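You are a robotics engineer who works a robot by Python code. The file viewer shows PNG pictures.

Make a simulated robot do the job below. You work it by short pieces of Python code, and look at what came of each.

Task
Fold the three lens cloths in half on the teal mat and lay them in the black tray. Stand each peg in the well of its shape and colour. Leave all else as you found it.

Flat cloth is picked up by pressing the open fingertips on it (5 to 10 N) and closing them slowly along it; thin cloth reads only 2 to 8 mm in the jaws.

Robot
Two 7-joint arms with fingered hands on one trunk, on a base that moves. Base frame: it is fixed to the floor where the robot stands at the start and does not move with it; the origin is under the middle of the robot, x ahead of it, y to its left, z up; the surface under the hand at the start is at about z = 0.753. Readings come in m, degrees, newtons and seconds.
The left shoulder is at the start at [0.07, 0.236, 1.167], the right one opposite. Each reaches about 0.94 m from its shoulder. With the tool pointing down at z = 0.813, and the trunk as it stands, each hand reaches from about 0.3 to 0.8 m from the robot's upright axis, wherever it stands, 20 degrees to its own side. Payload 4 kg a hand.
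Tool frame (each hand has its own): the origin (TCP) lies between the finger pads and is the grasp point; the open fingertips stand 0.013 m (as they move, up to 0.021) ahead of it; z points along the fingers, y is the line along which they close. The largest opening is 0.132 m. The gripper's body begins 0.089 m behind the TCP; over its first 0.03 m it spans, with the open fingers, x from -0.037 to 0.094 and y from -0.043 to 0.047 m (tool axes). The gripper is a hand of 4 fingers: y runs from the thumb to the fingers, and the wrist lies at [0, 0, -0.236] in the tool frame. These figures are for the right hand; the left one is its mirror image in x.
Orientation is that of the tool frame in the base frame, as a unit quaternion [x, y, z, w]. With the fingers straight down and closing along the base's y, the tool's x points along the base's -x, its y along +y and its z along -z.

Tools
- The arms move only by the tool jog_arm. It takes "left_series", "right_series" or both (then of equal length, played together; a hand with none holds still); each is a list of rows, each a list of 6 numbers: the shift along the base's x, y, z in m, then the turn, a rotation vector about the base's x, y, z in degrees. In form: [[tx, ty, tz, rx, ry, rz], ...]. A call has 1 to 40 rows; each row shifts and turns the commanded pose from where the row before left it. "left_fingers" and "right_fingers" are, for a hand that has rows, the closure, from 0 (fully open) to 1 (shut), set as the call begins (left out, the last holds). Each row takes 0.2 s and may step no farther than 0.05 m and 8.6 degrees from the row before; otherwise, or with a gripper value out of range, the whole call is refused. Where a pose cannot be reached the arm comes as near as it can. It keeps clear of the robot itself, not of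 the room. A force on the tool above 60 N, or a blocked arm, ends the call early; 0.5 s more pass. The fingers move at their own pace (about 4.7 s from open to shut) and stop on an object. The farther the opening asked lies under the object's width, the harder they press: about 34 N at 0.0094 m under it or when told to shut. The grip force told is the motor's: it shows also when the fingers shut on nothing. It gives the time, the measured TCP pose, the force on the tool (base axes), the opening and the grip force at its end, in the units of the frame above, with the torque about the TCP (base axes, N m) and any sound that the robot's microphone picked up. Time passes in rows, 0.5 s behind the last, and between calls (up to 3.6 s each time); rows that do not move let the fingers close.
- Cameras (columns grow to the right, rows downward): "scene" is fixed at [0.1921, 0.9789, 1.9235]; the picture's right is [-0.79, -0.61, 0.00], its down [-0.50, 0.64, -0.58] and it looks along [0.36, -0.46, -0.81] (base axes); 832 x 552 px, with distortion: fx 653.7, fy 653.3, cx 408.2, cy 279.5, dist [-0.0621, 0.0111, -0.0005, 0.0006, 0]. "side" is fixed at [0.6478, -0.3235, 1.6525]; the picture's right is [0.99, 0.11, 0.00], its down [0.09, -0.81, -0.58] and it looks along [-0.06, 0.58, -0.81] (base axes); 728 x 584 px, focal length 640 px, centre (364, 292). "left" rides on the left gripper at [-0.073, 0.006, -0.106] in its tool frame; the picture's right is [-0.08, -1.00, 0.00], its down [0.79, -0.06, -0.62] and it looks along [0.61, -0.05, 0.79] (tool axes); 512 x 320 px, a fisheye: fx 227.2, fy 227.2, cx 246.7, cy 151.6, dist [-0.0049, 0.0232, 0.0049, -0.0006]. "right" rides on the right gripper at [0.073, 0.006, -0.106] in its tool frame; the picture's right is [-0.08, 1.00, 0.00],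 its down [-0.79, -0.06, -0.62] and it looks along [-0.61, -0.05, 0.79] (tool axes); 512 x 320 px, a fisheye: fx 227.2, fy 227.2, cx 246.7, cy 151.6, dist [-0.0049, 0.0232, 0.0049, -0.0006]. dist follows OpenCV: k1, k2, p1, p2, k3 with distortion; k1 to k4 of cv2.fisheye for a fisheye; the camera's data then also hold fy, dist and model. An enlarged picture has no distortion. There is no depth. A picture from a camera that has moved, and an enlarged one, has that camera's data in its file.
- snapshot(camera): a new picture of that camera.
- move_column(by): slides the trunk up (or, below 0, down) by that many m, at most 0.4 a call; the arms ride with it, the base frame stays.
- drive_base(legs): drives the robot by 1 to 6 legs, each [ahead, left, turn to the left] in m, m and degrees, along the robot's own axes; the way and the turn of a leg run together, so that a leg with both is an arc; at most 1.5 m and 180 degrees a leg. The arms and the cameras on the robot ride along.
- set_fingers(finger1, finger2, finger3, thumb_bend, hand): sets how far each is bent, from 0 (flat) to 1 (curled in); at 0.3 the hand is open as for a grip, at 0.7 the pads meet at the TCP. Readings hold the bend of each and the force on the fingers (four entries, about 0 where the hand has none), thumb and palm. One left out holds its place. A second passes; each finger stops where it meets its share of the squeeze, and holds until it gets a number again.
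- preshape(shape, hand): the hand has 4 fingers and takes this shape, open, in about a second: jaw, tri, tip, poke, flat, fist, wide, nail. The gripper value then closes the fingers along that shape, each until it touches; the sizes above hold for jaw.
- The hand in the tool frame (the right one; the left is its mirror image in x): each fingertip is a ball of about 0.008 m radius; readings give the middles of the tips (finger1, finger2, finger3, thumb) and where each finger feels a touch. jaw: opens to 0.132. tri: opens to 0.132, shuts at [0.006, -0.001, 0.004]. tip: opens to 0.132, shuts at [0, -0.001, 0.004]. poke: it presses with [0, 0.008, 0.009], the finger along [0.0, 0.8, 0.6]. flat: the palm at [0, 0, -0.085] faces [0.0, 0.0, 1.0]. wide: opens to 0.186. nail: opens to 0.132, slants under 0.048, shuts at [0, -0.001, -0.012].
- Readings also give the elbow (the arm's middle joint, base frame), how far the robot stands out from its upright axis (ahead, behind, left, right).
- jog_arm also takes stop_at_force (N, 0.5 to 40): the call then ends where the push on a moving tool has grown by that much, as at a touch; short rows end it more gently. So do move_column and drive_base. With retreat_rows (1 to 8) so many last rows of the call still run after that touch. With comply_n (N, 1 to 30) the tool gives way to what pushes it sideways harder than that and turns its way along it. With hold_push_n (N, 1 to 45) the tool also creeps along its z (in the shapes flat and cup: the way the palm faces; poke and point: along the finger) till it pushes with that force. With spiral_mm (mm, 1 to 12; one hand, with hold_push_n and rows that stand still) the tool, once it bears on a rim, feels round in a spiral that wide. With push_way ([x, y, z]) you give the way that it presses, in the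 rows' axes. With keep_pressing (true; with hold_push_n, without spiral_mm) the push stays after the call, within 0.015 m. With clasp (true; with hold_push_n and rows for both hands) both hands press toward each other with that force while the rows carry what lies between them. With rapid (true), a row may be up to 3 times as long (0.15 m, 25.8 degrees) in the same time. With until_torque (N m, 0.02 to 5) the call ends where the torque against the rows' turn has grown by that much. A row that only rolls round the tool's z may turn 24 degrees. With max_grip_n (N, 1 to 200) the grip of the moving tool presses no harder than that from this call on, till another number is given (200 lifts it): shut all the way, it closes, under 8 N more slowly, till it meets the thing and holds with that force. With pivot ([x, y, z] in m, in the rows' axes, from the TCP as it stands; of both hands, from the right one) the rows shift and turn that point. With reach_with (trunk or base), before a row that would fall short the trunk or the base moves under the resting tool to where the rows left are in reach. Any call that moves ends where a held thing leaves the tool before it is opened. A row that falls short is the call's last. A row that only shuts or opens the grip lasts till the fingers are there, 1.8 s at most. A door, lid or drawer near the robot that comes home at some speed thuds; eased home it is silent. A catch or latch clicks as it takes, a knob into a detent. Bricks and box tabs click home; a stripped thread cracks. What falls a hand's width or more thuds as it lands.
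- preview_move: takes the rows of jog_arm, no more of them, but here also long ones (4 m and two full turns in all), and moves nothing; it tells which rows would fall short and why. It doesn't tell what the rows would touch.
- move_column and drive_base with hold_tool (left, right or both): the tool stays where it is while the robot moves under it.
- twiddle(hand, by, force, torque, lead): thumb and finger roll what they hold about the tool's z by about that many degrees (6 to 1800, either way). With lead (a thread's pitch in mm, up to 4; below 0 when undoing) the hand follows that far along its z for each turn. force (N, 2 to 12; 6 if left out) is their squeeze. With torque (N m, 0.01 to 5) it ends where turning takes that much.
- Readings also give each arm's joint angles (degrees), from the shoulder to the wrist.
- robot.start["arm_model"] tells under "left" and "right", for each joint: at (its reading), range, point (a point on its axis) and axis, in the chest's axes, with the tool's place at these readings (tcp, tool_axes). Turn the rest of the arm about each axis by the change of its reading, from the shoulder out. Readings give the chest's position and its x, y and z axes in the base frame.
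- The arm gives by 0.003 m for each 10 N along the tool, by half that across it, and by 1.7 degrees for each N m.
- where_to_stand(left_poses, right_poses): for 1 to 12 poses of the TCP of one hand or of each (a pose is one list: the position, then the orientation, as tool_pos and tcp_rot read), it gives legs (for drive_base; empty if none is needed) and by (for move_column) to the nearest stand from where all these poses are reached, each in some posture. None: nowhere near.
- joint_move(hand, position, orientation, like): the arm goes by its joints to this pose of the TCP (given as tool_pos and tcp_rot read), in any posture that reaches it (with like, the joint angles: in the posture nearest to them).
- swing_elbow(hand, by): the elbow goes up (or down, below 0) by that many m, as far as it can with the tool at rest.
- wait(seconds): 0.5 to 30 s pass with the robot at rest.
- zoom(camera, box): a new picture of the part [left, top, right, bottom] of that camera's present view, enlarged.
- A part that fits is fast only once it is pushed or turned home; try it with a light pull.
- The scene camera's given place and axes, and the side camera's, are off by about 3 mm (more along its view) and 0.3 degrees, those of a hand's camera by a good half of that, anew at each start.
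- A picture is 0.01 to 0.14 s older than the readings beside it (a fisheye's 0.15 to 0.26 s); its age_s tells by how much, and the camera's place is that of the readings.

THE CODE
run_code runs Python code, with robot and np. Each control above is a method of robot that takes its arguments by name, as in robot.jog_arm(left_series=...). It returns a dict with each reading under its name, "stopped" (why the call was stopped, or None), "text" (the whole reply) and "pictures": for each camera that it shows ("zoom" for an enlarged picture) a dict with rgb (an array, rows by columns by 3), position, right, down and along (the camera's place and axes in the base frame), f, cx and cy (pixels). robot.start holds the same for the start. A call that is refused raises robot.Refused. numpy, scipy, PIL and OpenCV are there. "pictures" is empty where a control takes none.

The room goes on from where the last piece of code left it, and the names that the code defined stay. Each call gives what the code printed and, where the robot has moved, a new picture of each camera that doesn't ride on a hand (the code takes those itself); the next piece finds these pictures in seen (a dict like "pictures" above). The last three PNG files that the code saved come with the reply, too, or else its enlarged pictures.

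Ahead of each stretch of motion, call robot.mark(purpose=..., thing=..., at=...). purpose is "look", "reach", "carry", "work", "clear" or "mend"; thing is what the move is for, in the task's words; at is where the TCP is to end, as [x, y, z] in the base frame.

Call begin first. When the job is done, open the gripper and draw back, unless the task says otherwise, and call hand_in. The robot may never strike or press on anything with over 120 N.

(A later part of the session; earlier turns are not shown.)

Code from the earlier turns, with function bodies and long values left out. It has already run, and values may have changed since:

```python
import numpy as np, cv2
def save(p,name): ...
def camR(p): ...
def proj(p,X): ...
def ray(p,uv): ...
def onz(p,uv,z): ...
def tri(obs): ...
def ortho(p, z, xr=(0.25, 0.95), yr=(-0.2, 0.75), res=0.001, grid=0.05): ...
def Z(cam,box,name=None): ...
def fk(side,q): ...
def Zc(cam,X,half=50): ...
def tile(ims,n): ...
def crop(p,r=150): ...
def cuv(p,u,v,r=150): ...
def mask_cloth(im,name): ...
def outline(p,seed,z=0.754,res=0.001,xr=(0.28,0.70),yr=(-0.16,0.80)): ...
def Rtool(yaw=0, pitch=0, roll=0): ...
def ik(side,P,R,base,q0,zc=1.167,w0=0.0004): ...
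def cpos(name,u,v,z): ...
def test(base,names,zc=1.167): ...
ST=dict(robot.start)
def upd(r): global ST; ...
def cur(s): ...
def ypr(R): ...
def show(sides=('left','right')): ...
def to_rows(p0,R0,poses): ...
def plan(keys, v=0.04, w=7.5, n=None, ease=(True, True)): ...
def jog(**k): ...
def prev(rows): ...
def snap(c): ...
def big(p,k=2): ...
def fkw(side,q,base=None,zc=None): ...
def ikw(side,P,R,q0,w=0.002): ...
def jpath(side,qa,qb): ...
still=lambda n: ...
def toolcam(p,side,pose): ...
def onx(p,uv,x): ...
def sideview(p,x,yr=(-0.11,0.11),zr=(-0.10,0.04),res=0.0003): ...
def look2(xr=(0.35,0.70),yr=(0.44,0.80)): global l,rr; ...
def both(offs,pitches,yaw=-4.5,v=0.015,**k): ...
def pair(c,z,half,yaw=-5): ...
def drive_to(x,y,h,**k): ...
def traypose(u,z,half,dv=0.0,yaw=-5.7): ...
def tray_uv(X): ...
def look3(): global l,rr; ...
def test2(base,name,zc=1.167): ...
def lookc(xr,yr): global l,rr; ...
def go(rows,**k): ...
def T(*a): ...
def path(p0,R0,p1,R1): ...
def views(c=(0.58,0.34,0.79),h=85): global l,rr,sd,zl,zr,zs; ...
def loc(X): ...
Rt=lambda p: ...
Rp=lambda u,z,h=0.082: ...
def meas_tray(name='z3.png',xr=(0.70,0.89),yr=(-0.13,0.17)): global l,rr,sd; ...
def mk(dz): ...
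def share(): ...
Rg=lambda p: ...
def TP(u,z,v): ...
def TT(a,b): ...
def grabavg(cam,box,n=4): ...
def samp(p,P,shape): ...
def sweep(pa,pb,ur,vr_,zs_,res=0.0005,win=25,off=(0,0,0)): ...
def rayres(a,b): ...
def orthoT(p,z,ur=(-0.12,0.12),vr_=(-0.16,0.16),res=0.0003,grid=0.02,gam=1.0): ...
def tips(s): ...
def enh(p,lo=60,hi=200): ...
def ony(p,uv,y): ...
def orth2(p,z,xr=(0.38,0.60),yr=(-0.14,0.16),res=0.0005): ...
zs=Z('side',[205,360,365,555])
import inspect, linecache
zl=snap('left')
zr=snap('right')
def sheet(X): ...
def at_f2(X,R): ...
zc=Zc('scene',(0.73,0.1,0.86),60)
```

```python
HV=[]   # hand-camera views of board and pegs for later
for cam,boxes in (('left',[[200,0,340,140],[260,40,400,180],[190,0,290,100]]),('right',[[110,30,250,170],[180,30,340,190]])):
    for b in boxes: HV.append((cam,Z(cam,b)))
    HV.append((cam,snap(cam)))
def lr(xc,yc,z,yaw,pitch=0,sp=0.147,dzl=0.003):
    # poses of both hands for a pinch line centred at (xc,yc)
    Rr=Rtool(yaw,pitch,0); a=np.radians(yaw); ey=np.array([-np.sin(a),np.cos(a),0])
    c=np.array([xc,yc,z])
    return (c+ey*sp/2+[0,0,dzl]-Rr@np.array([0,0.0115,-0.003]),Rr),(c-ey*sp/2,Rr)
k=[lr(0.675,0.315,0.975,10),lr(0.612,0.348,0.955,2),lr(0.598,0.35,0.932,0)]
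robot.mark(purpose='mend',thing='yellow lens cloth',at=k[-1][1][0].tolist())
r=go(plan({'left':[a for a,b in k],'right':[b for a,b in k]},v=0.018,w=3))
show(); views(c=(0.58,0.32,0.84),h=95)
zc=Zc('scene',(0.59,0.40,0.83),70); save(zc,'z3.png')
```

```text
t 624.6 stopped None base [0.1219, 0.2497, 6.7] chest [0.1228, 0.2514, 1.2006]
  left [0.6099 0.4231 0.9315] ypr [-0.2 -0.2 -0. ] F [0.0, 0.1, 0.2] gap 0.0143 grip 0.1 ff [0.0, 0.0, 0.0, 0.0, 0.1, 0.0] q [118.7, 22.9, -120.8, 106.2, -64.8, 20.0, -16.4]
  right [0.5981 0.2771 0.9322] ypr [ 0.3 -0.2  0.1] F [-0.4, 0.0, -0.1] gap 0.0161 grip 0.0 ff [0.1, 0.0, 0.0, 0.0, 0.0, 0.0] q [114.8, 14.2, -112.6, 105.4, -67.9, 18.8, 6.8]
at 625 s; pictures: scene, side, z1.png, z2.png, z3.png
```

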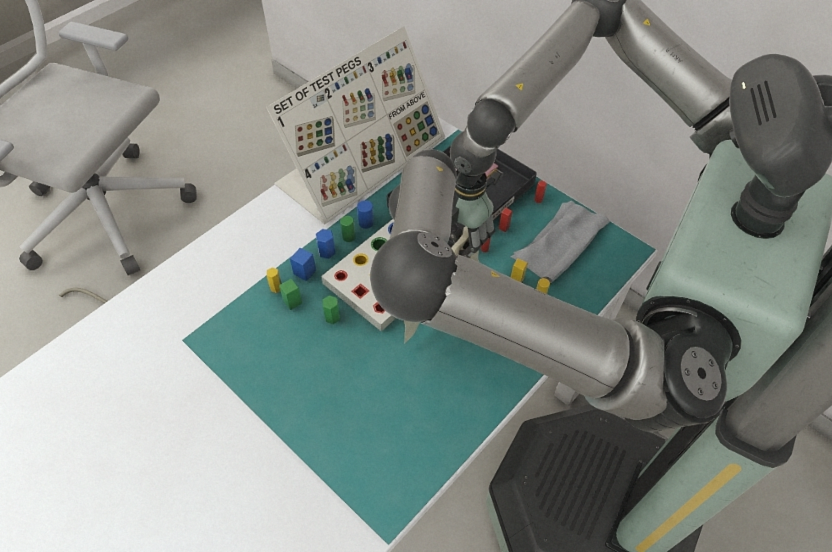

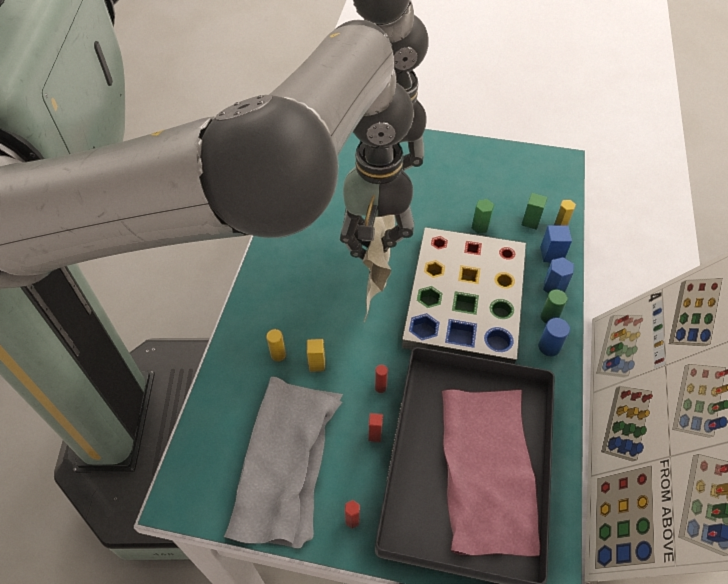

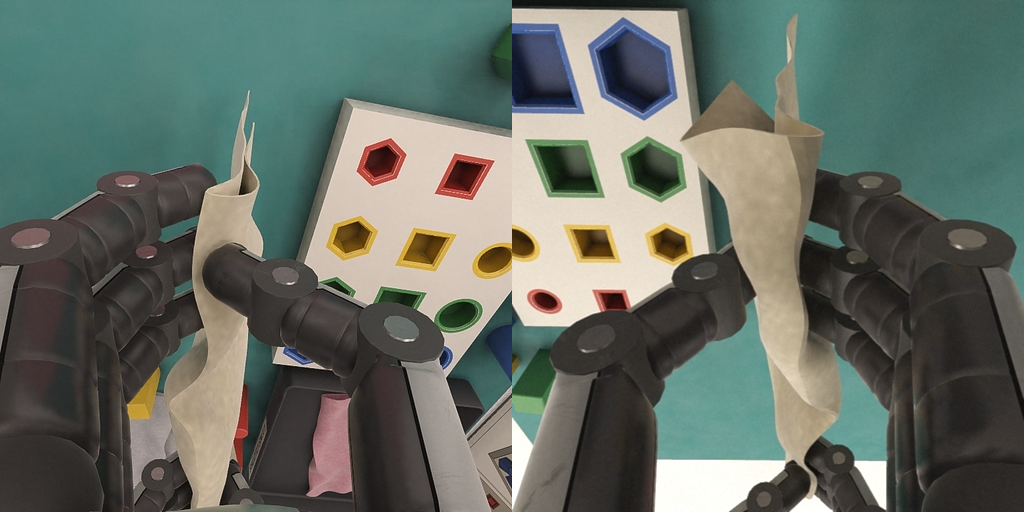

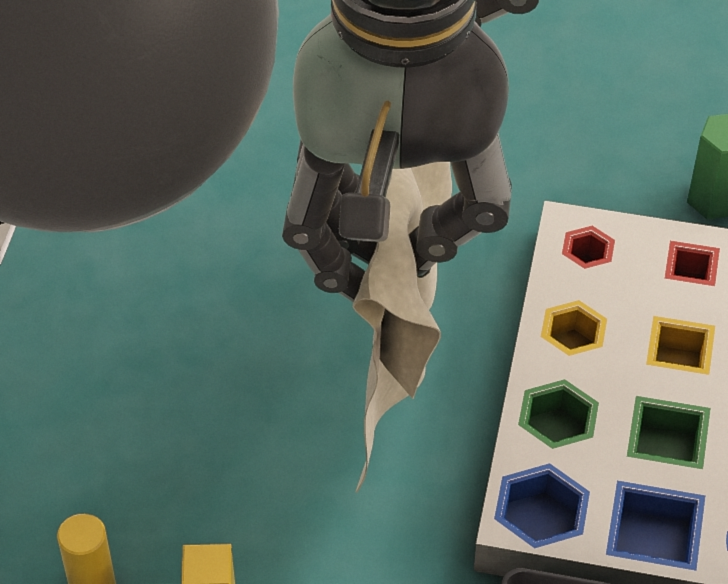

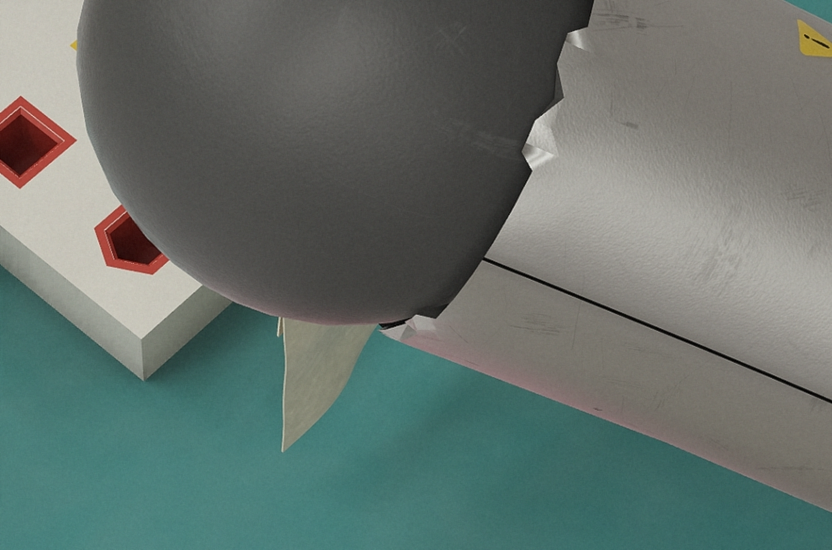

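```python
for cam,boxes in (('left',[[260,50,400,190]]),('right',[[90,10,250,170]])):
    for b in boxes: HV.append((cam,Z(cam,b)))
print('long R');  LR=T((zr,(284,13)),(zs,(357,492)))
print('short R'); SR=T((zr,(219,80)),(zs,(412,398)))
print('loop far R'); T((zr,(170,138)),(zs,(440,335)))
print('loop near R'); T((zr,(310,131)),(zs,(355,303)))
print('long L');  LL=T((zl,(249,90)),(zc,(283,451)))
print('short L'); SL=T((zl,(253,122)),(zc,(278,335)))
print(tips('left')); print(tips('right'))
```

```text
long R
[0.5881 0.2156 0.808 ] [0.0002 0.0002]
short R
[0.6145 0.2308 0.8741] [0.0014 0.0014]
loop far R
[0.6259 0.2375 0.9184] [0.0015 0.0015]
loop near R
[0.5858 0.2326 0.9416] [0.0007 0.0007]
long L
[0.6111 0.4418 0.7493] [0.0025 0.0025]
short L
[0.6131 0.4415 0.824 ] [0.0026 0.0026]
[[0.5902 0.446  0.9273]
 [0.5926 0.4223 0.9244]
 [0.595  0.4003 0.9268]
 [0.6039 0.4228 0.9376]]
[[0.5867 0.2537 0.9258]
 [0.5906 0.2775 0.9284]
 [0.5885 0.2998 0.9274]
 [0.6069 0.2766 0.9295]]
at 625 s; pictures: 1313_zoom.png, 1314_zoom.png
```

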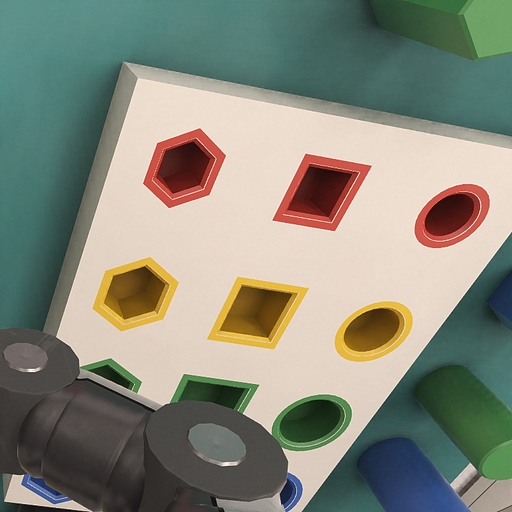

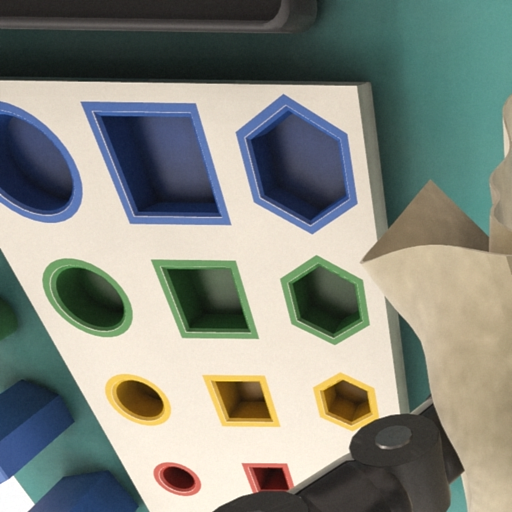

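```python
def LRp(xl,hl,xr,hr,pitch=0,yc=0.352,sp=0.146,yaw=0,roll=0):
    zl_=0.757+hl; zr_=0.7545+hr
    dy=np.sqrt(sp**2-(xl-xr)**2-(hl-hr)**2)
    R=Rtool(yaw,pitch,roll)
    return (np.array([xl,yc+dy/2,zl_])-R@np.array([0,0.0115,0.001]),R),(np.array([xr,yc-dy/2,zr_])-R@np.array([0,0,0.004]),R)
k=[LRp(0.602,0.163,0.608,0.138,0,roll=4),LRp(0.580,0.139,0.586,0.114,3,roll=5),LRp(0.556,0.113,0.562,0.090,5,roll=5)]
robot.mark(purpose='work',thing='yellow lens cloth',at=k[-1][1][0].tolist())
r=go(plan({'left':[a for a,b in k],'right':[b for a,b in k]},v=0.008,w=3))
show(); views(c=(0.57,0.30,0.80),h=80)
zc=Zc('scene',(0.57,0.42,0.79),60); save(zc,'z3.png')
```

```text
t 628.5 stopped None base [0.1219, 0.2497, 6.7] chest [0.1225, 0.2513, 1.201]
  left [0.5672 0.423  0.8725] ypr [0.1 5.  4.8] F [0.0, 0.2, 0.2] gap 0.0143 grip 0.0 ff [0.0, 0.1, 0.0, 0.0, 0.0, 0.0] q [114.7, 20.9, -123.6, 117.5, -62.9, 4.3, -4.7]
  right [0.5617 0.2788 0.8487] ypr [-0.3  5.3  5. ] F [-0.4, -0.1, 0.0] gap 0.0161 grip 0.0 ff [0.1, 0.1, 0.0, 0.0, 0.0, 0.1] q [106.3, 15.7, -116.5, 116.0, -60.2, -1.7, 14.7]
at 629 s; pictures: scene, side, z1.png, z2.png, z3.png
```

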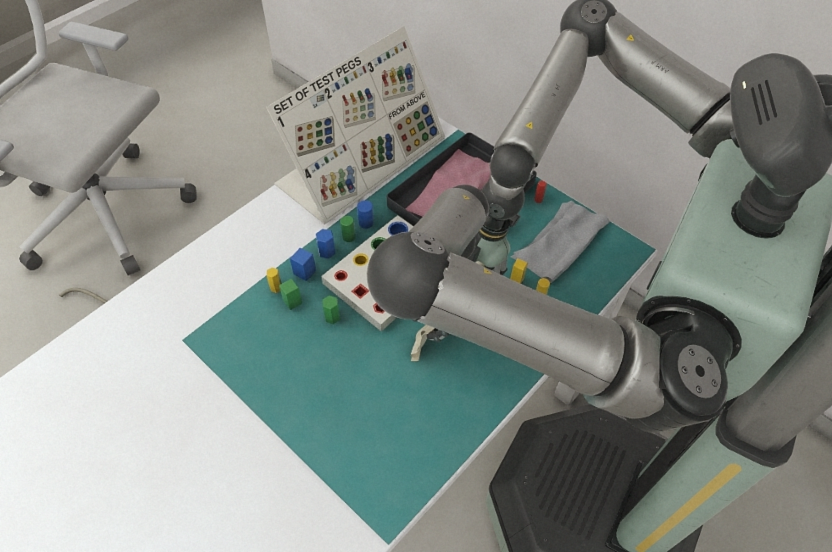

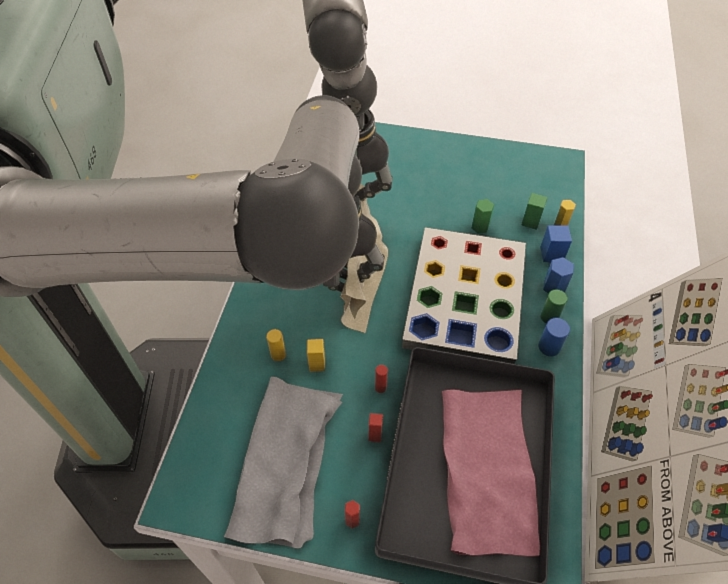

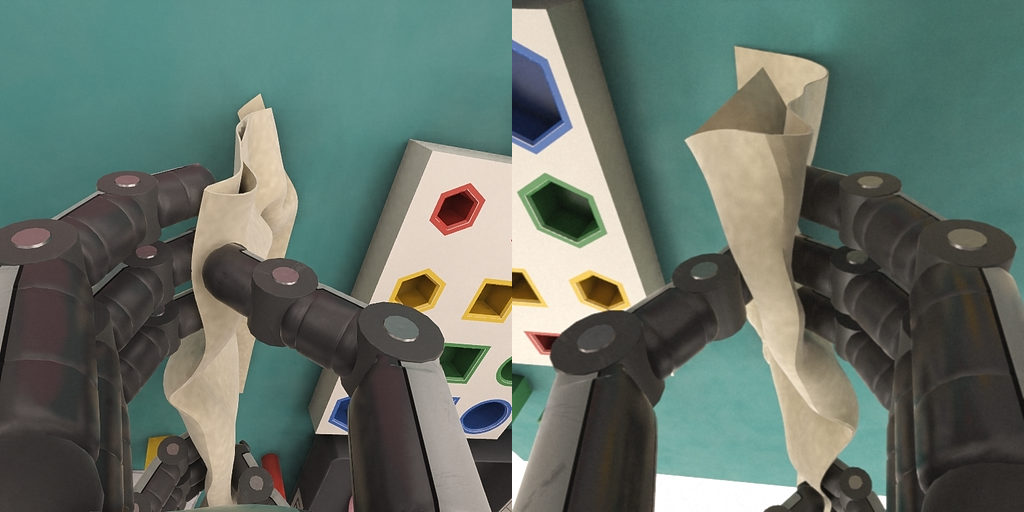

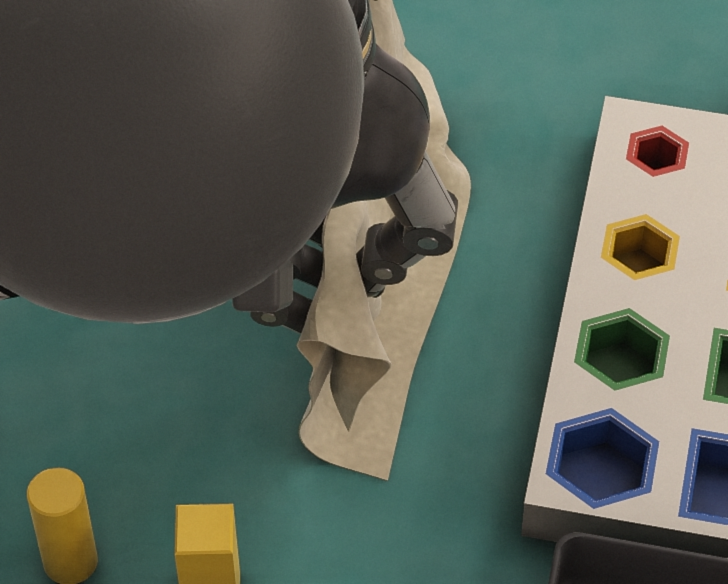

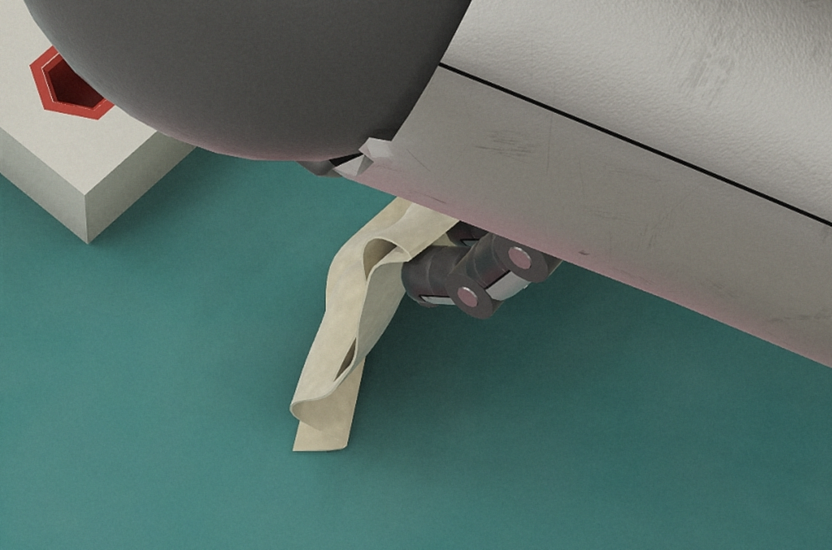

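```python
for a,b in (((262,94),(293,450)),((238,112),(347,447)),((272,108),(291,410)),((237,125),(358,370)),((242,120),(356,337))):
    T((zl,a),(zc,b))
print(onz(zc,(293,450),0.754),onz(zc,(347,447),0.754),onz(zl,(262,94),0.757),onz(zl,(238,112),0.757))
print('R',onz(zs,(388,480),0.754),onz(zr,(222,45),0.755)); T((zr,(252,67)),(zs,(348,431)))
print([np.round(onz(zs,q,0.754),3) for q in ((410,375),(440,290),(470,190),(448,140),(420,70),(395,20))])
zl2=Z('left',[220,50,290,130]); save(big(zl2,2),'z1.png')
zc2=Z('scene',[400,325,440,368]); save(zc2,'z2.png')
```

```text
[0.5882 0.4557 0.7163] [0.0008 0.0008]
[0.5745 0.4451 0.7179] [0.0003 0.0003]
[0.5939 0.4494 0.7258] [0.0008 0.0008]
[0.5697 0.4477 0.7734] [0.0001 0.0001]
[0.568  0.4544 0.8035] [0.0016 0.0016]
[[0.5752 0.4717 0.754 ]] [[0.5633 0.4613 0.754 ]] [[0.5833 0.4609 0.757 ]] [[0.5711 0.4512 0.757 ]]
R [[0.5887 0.23   0.754 ]] [[0.5892 0.2324 0.755 ]]
[0.5713 0.2338 0.7866] [0.001 0.001]
[array([[0.593, 0.288, 0.754]]), array([[0.602, 0.339, 0.754]]), array([[0.611, 0.401, 0.754]]), array([[0.597, 0.432, 0.754]]), array([[0.578, 0.477, 0.754]]), array([[0.562, 0.51 , 0.754]])]
at 629 s; pictures: z1.png, z2.png
```

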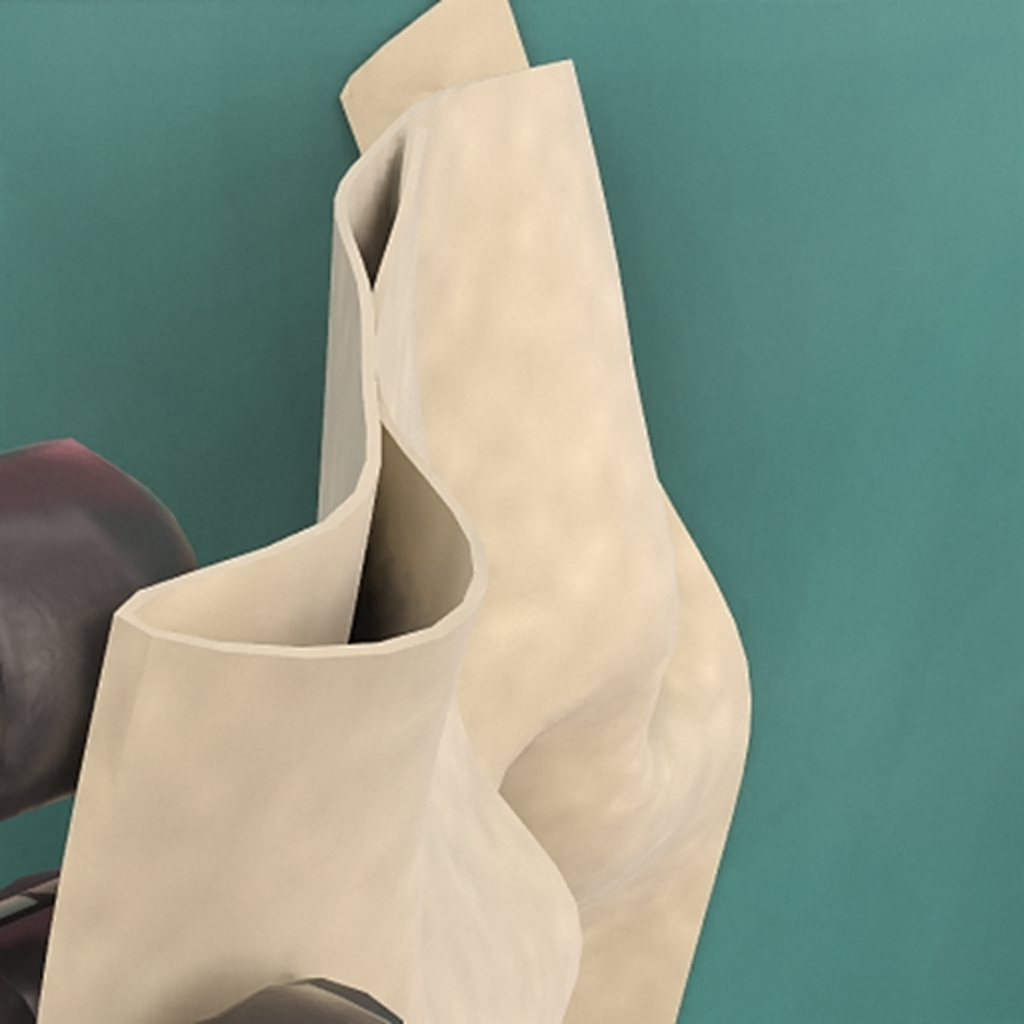

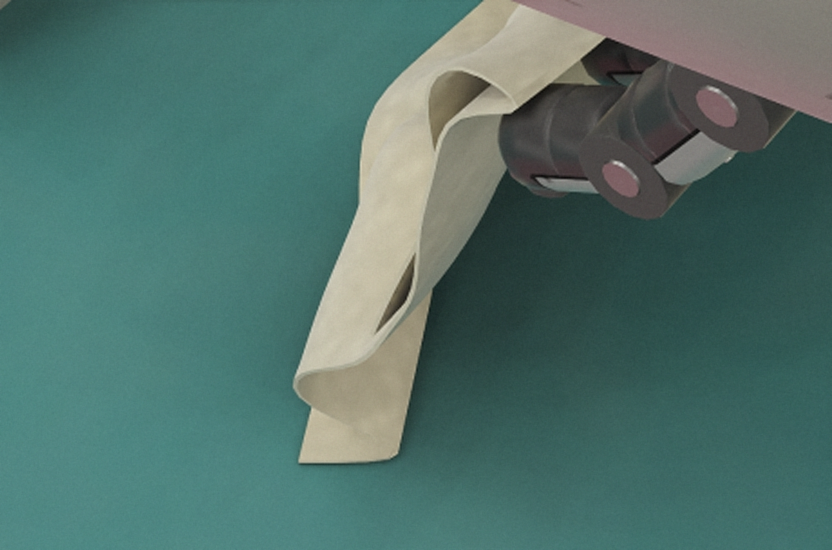

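```python
k=[LRp(0.580,0.150,0.585,0.120,2,roll=5),LRp(0.620,0.176,0.622,0.142,0,roll=6),LRp(0.600,0.158,0.603,0.124,3,roll=6),LRp(0.570,0.140,0.573,0.106,6,roll=6),LRp(0.535,0.116,0.538,0.083,8,roll=6)]
robot.mark(purpose='mend',thing='yellow lens cloth',at=k[-1][1][0].tolist())
r=go(plan({'left':[a for a,b in k],'right':[b for a,b in k]},v=0.009,w=3))
show(); views(c=(0.57,0.30,0.80),h=80)
zc=Zc('scene',(0.56,0.43,0.79),50); save(zc,'z3.png')
```

```text
t 633.9 stopped None base [0.1219, 0.2497, 6.7] chest [0.1222, 0.2513, 1.2001]
  left [0.547  0.4233 0.8761] ypr [-0.1  8.   6.4] F [0.0, 0.1, 0.3] gap 0.0143 grip 0.0 ff [0.1, 0.0, 0.1, 0.1, 0.0, 0.0] q [116.2, 20.3, -123.4, 123.8, -63.9, 0.0, 1.6]
  right [0.5367 0.2808 0.8408] ypr [-0.   7.7  6.1] F [-0.3, 0.2, -0.1] gap 0.0161 grip 0.1 ff [0.0, 0.1, 0.0, 0.0, 0.1, 0.1] q [105.3, 15.0, -116.3, 121.5, -60.4, -8.1, 19.7]
at 635 s; pictures: scene, side, z1.png, z2.png, z3.png
```

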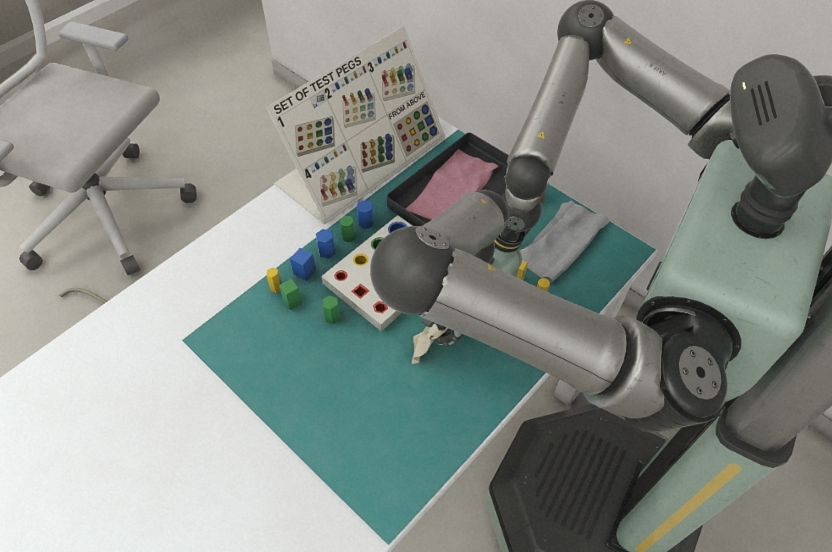

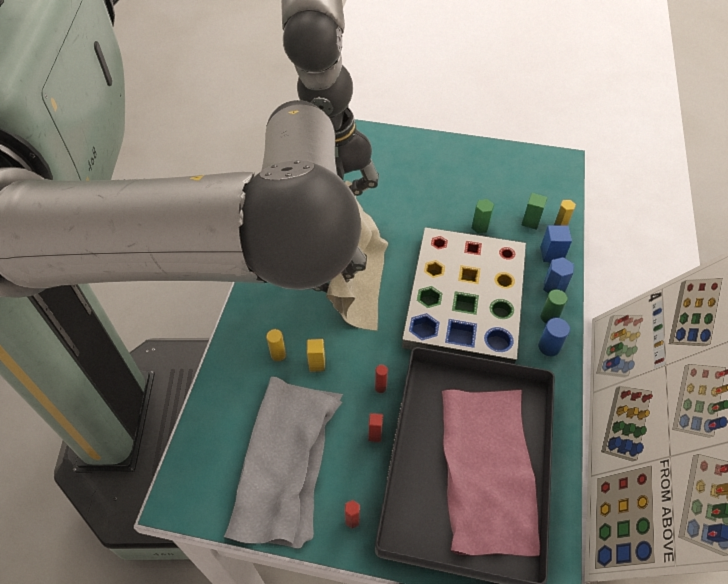

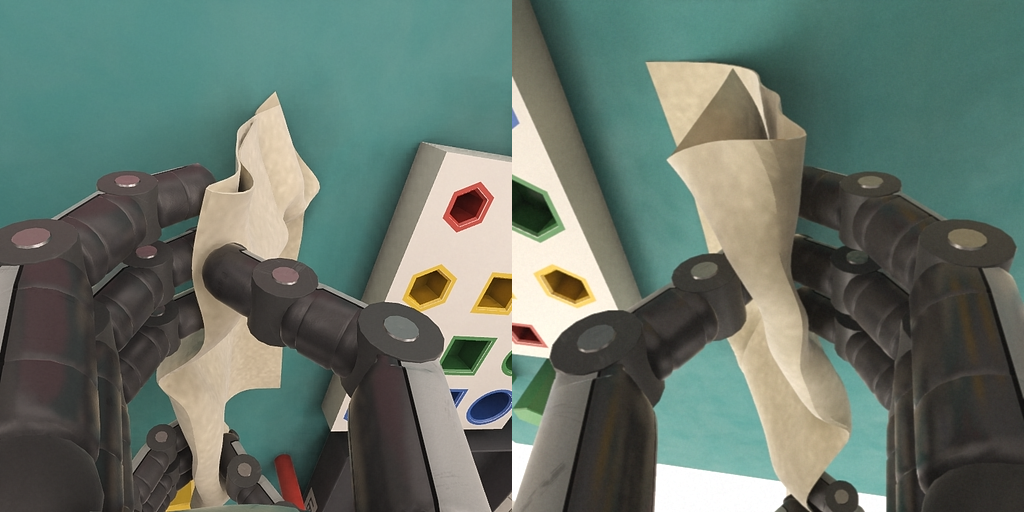

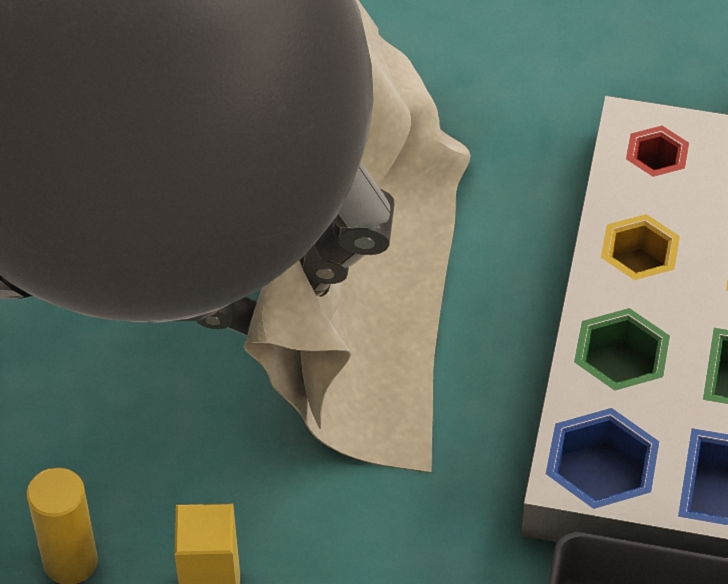

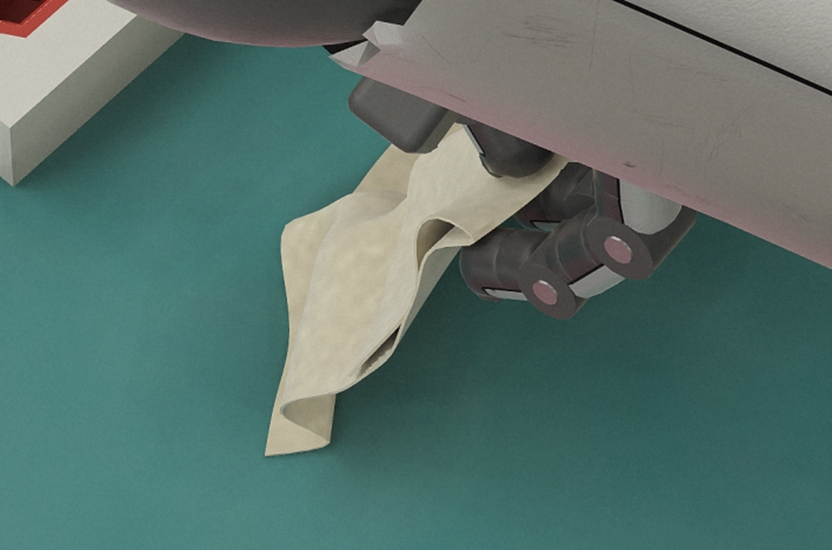

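```python
print([np.round(onz(zs,q,0.754)[0],3) for q in ((431,471),(436,350),(447,280),(458,190),(440,125))])
k=[LRp(0.562,0.104,0.565,0.076,4,roll=6),LRp(0.594,0.092,0.597,0.066,0,roll=5)]
robot.mark(purpose='work',thing='yellow lens cloth',at=k[-1][1][0].tolist())
r=go(plan({'left':[a for a,b in k],'right':[b for a,b in k]},v=0.008,w=3))
show(); views(c=(0.58,0.31,0.79),h=70)
zc=Zc('scene',(0.57,0.43,0.79),45); save(zc,'z3.png')
```

```text
[array([0.608, 0.237, 0.754]), array([0.603, 0.304, 0.754]), array([0.605, 0.345, 0.754]), array([0.605, 0.401, 0.754]), array([0.592, 0.442, 0.754])]
t 637.6 stopped None base [0.1219, 0.2497, 6.7] chest [0.1227, 0.2512, 1.2012]
  left [0.6054 0.4225 0.8495] ypr [0.1 0.7 4.7] F [-0.1, 0.1, 0.2] gap 0.0143 grip 0.0 ff [0.0, 0.0, 0.1, 0.1, 0.0, 0.0] q [110.6, 17.3, -125.3, 104.4, -62.1, 10.4, -13.3]
  right [0.5972 0.2796 0.8242] ypr [0.2 0.4 5.1] F [-0.7, -0.1, -0.2] gap 0.0161 grip 0.0 ff [0.1, 0.0, 0.0, 0.0, 0.0, 0.0] q [102.8, 15.8, -118.4, 104.8, -57.9, 4.8, 4.5]
at 638 s; pictures: scene, side, z1.png, z2.png, z3.png
```

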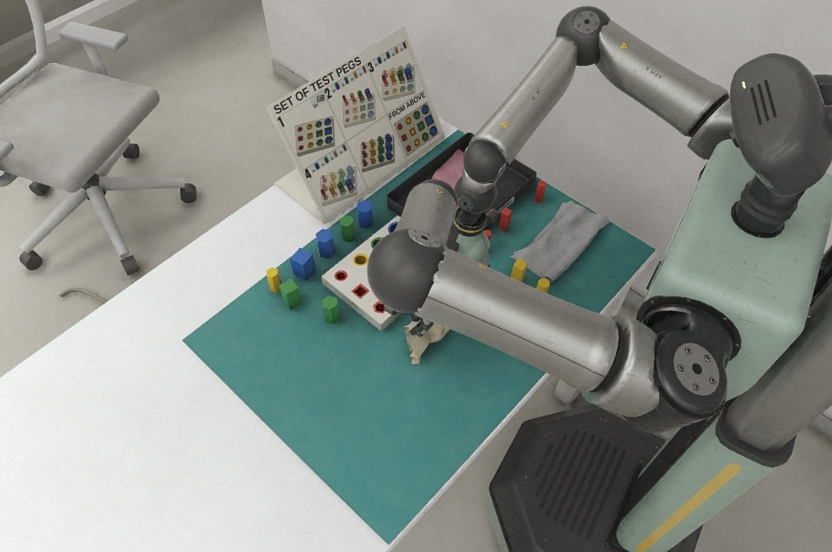

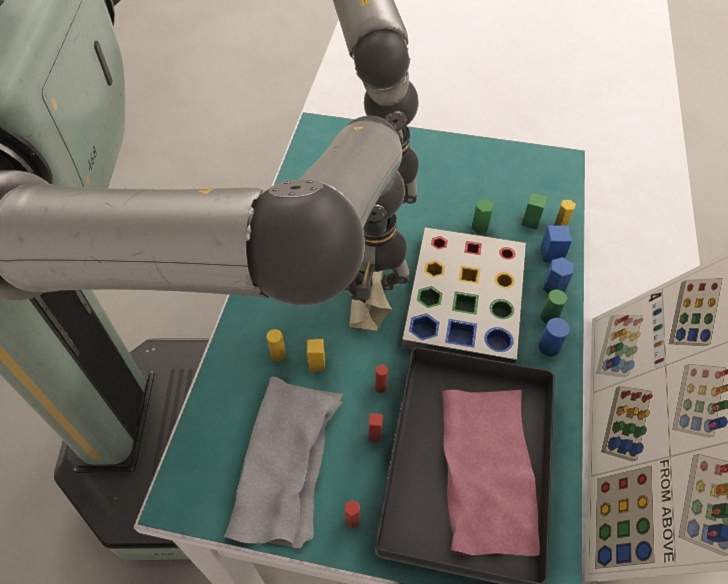

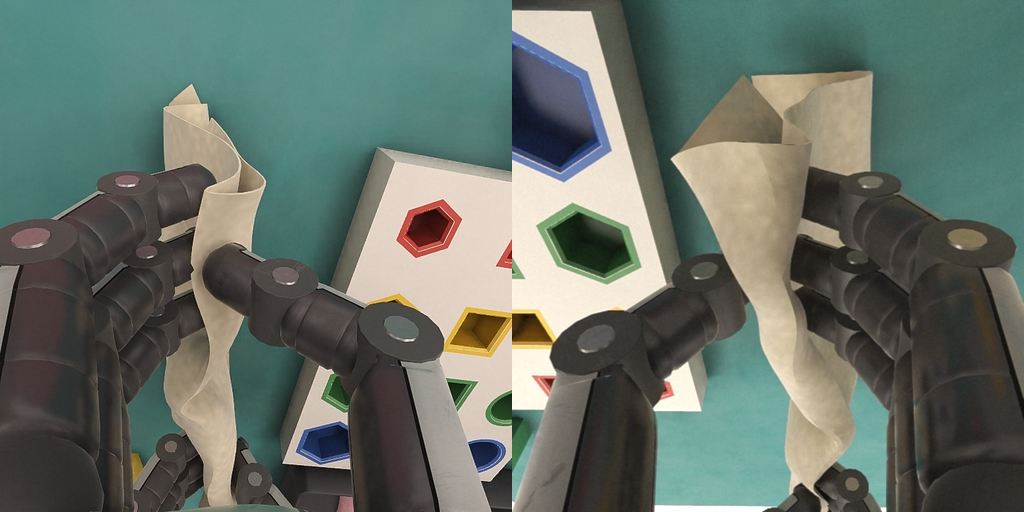

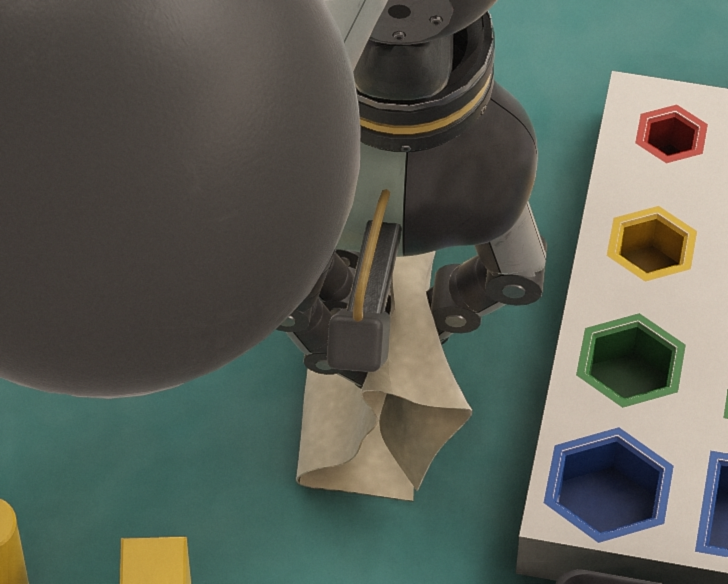

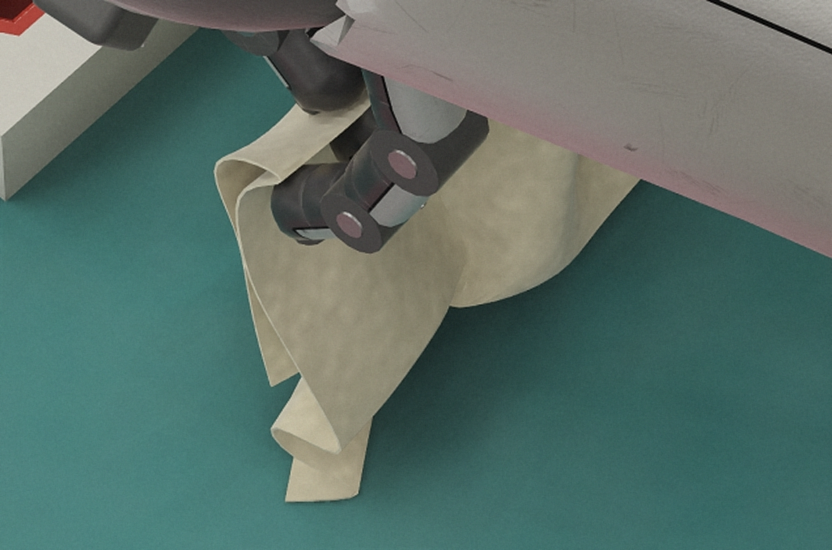

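```python
T((zr,(231,75)),(zs,(417,489)))
k=[LRp(0.592,0.072,0.595,0.052,2,roll=4),LRp(0.574,0.050,0.581,0.037,5,roll=3),LRp(0.553,0.031,0.565,0.023,7,roll=1.5),LRp(0.537,0.020,0.553,0.015,8,roll=0)]
robot.mark(purpose='work',thing='yellow lens cloth',at=k[-1][1][0].tolist())
r=go(plan({'left':[a for a,b in k],'right':[b for a,b in k]},v=0.007,w=3))
show(); views(c=(0.56,0.32,0.77),h=75)
zc=Zc('scene',(0.55,0.42,0.77),50); save(zc,'z3.png')
```

```text
[0.6101 0.2376 0.7619] [0.001 0.001]
t 641.6 stopped None base [0.1219, 0.2497, 6.7] chest [0.1221, 0.2519, 1.2008]
  left [0.5483 0.4258 0.7791] ypr [0.2 7.5 0.1] F [0.0, 0.0, 0.3] gap 0.0143 grip 0.0 ff [0.1, 0.0, 0.0, 0.0, 0.0, 0.0] q [99.0, 26.7, -123.3, 117.5, -59.1, -13.3, -10.1]
  right [0.5525 0.28   0.7739] ypr [-0.4  7.8 -0.3] F [-0.4, 0.0, 0.4] gap 0.0161 grip 0.0 ff [0.0, 0.1, 0.1, 0.0, 0.1, 0.0] q [98.9, 7.1, -122.3, 110.2, -60.4, -9.4, 17.5]
at 642 s; pictures: scene, side, z1.png, z2.png, z3.png
```

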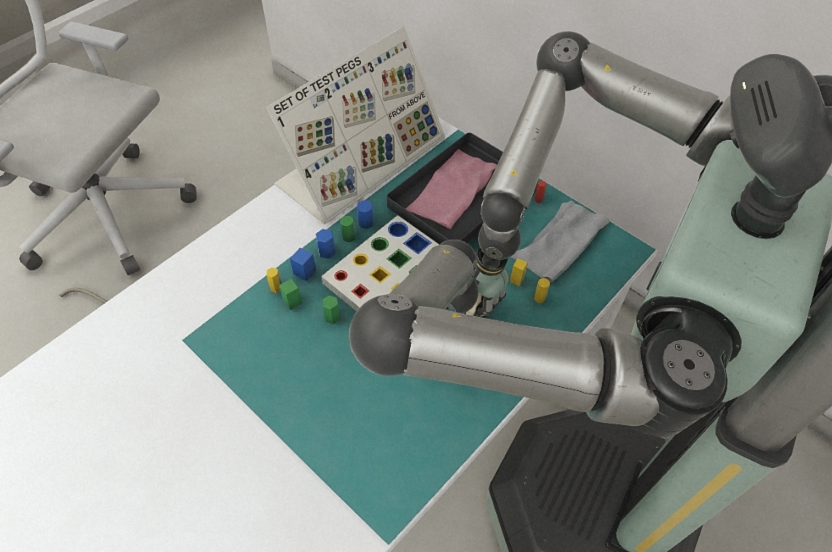

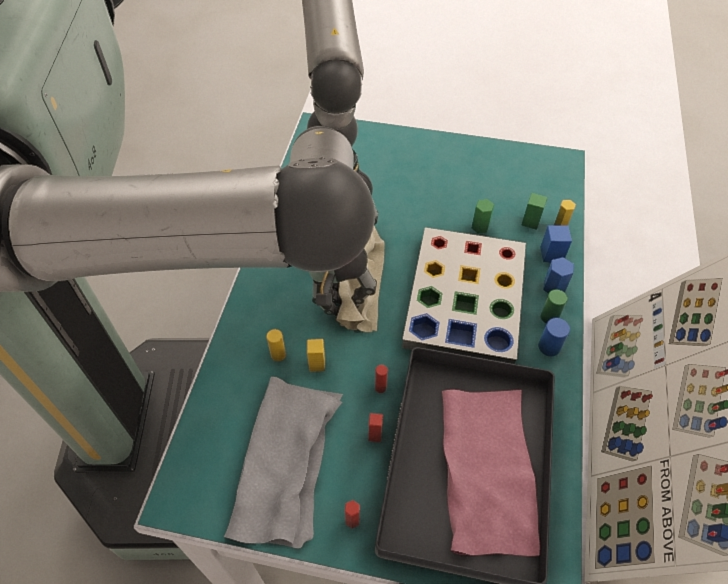

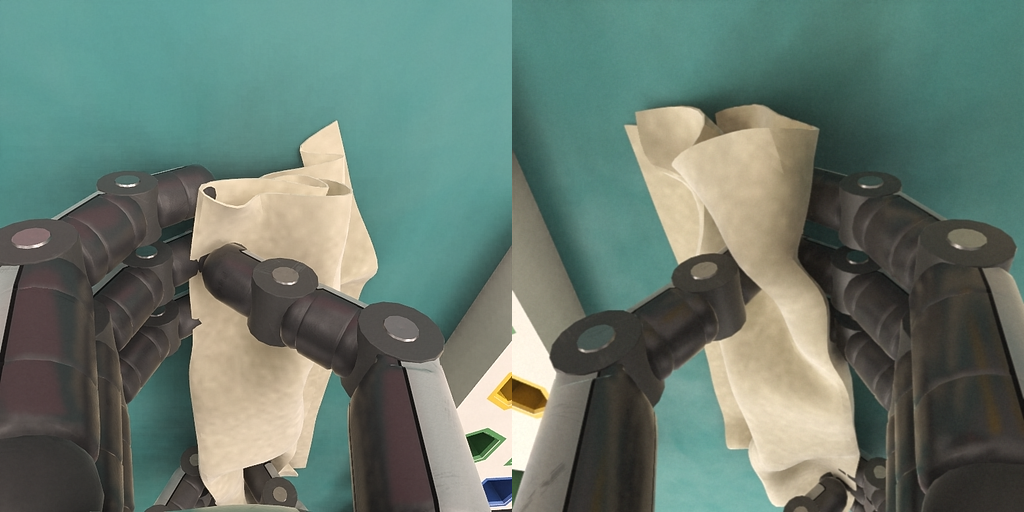

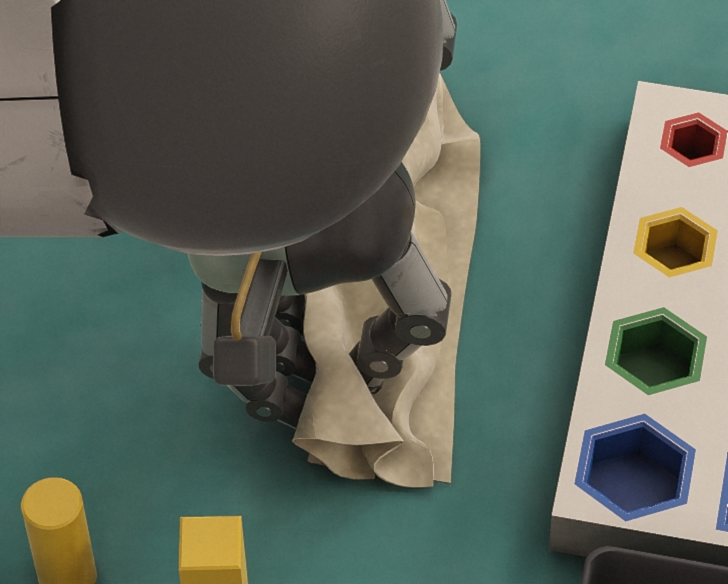

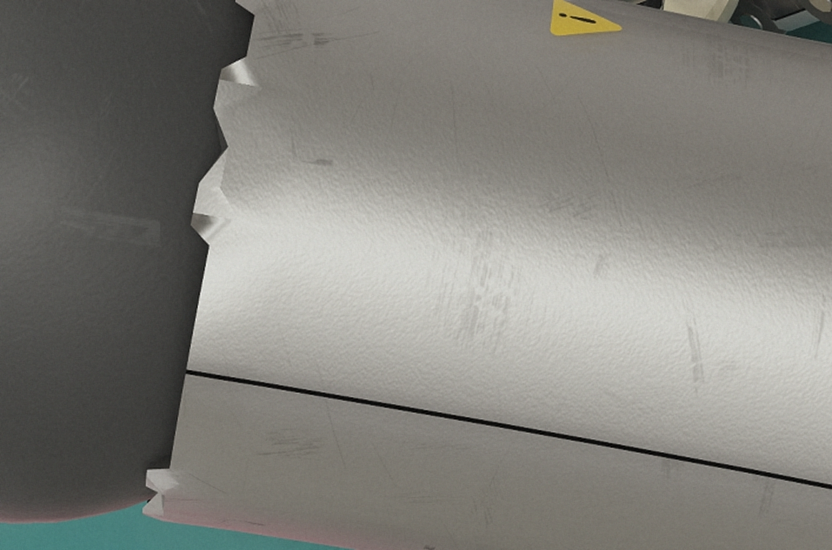

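```python
k=[LRp(0.503,0.048,0.524,0.038,5,roll=1),LRp(0.468,0.042,0.494,0.032,2),LRp(0.443,0.022,0.472,0.017,0)]
robot.mark(purpose='mend',thing='yellow lens cloth',at=k[-1][1][0].tolist())
r=go(plan({'left':[a for a,b in k],'right':[b for a,b in k]},v=0.008,w=3))
show(); views(c=(0.53,0.33,0.77),h=85)
zc=Zc('scene',(0.53,0.40,0.77),60); save(zc,'z3.png')
```

```text
t 645.4 stopped None base [0.1219, 0.2497, 6.7] chest [0.1219, 0.2518, 1.2]
  left [0.4544 0.4237 0.7798] ypr [-0.   0.2  0.1] F [0.0, 0.2, 0.3] gap 0.0143 grip 0.1 ff [0.1, 0.1, 0.1, 0.1, 0.0, 0.0] q [98.3, 28.0, -123.3, 129.0, -62.2, -12.3, -1.0]
  right [0.4722 0.28   0.7757] ypr [0.1 0.2 0.3] F [-0.5, -0.2, -0.3] gap 0.0161 grip 0.0 ff [0.1, 0.1, 0.0, 0.1, 0.0, 0.0] q [97.4, 7.1, -119.7, 118.1, -60.8, -6.9, 24.1]
at 645 s; pictures: scene, side, z1.png, z2.png, z3.png
```

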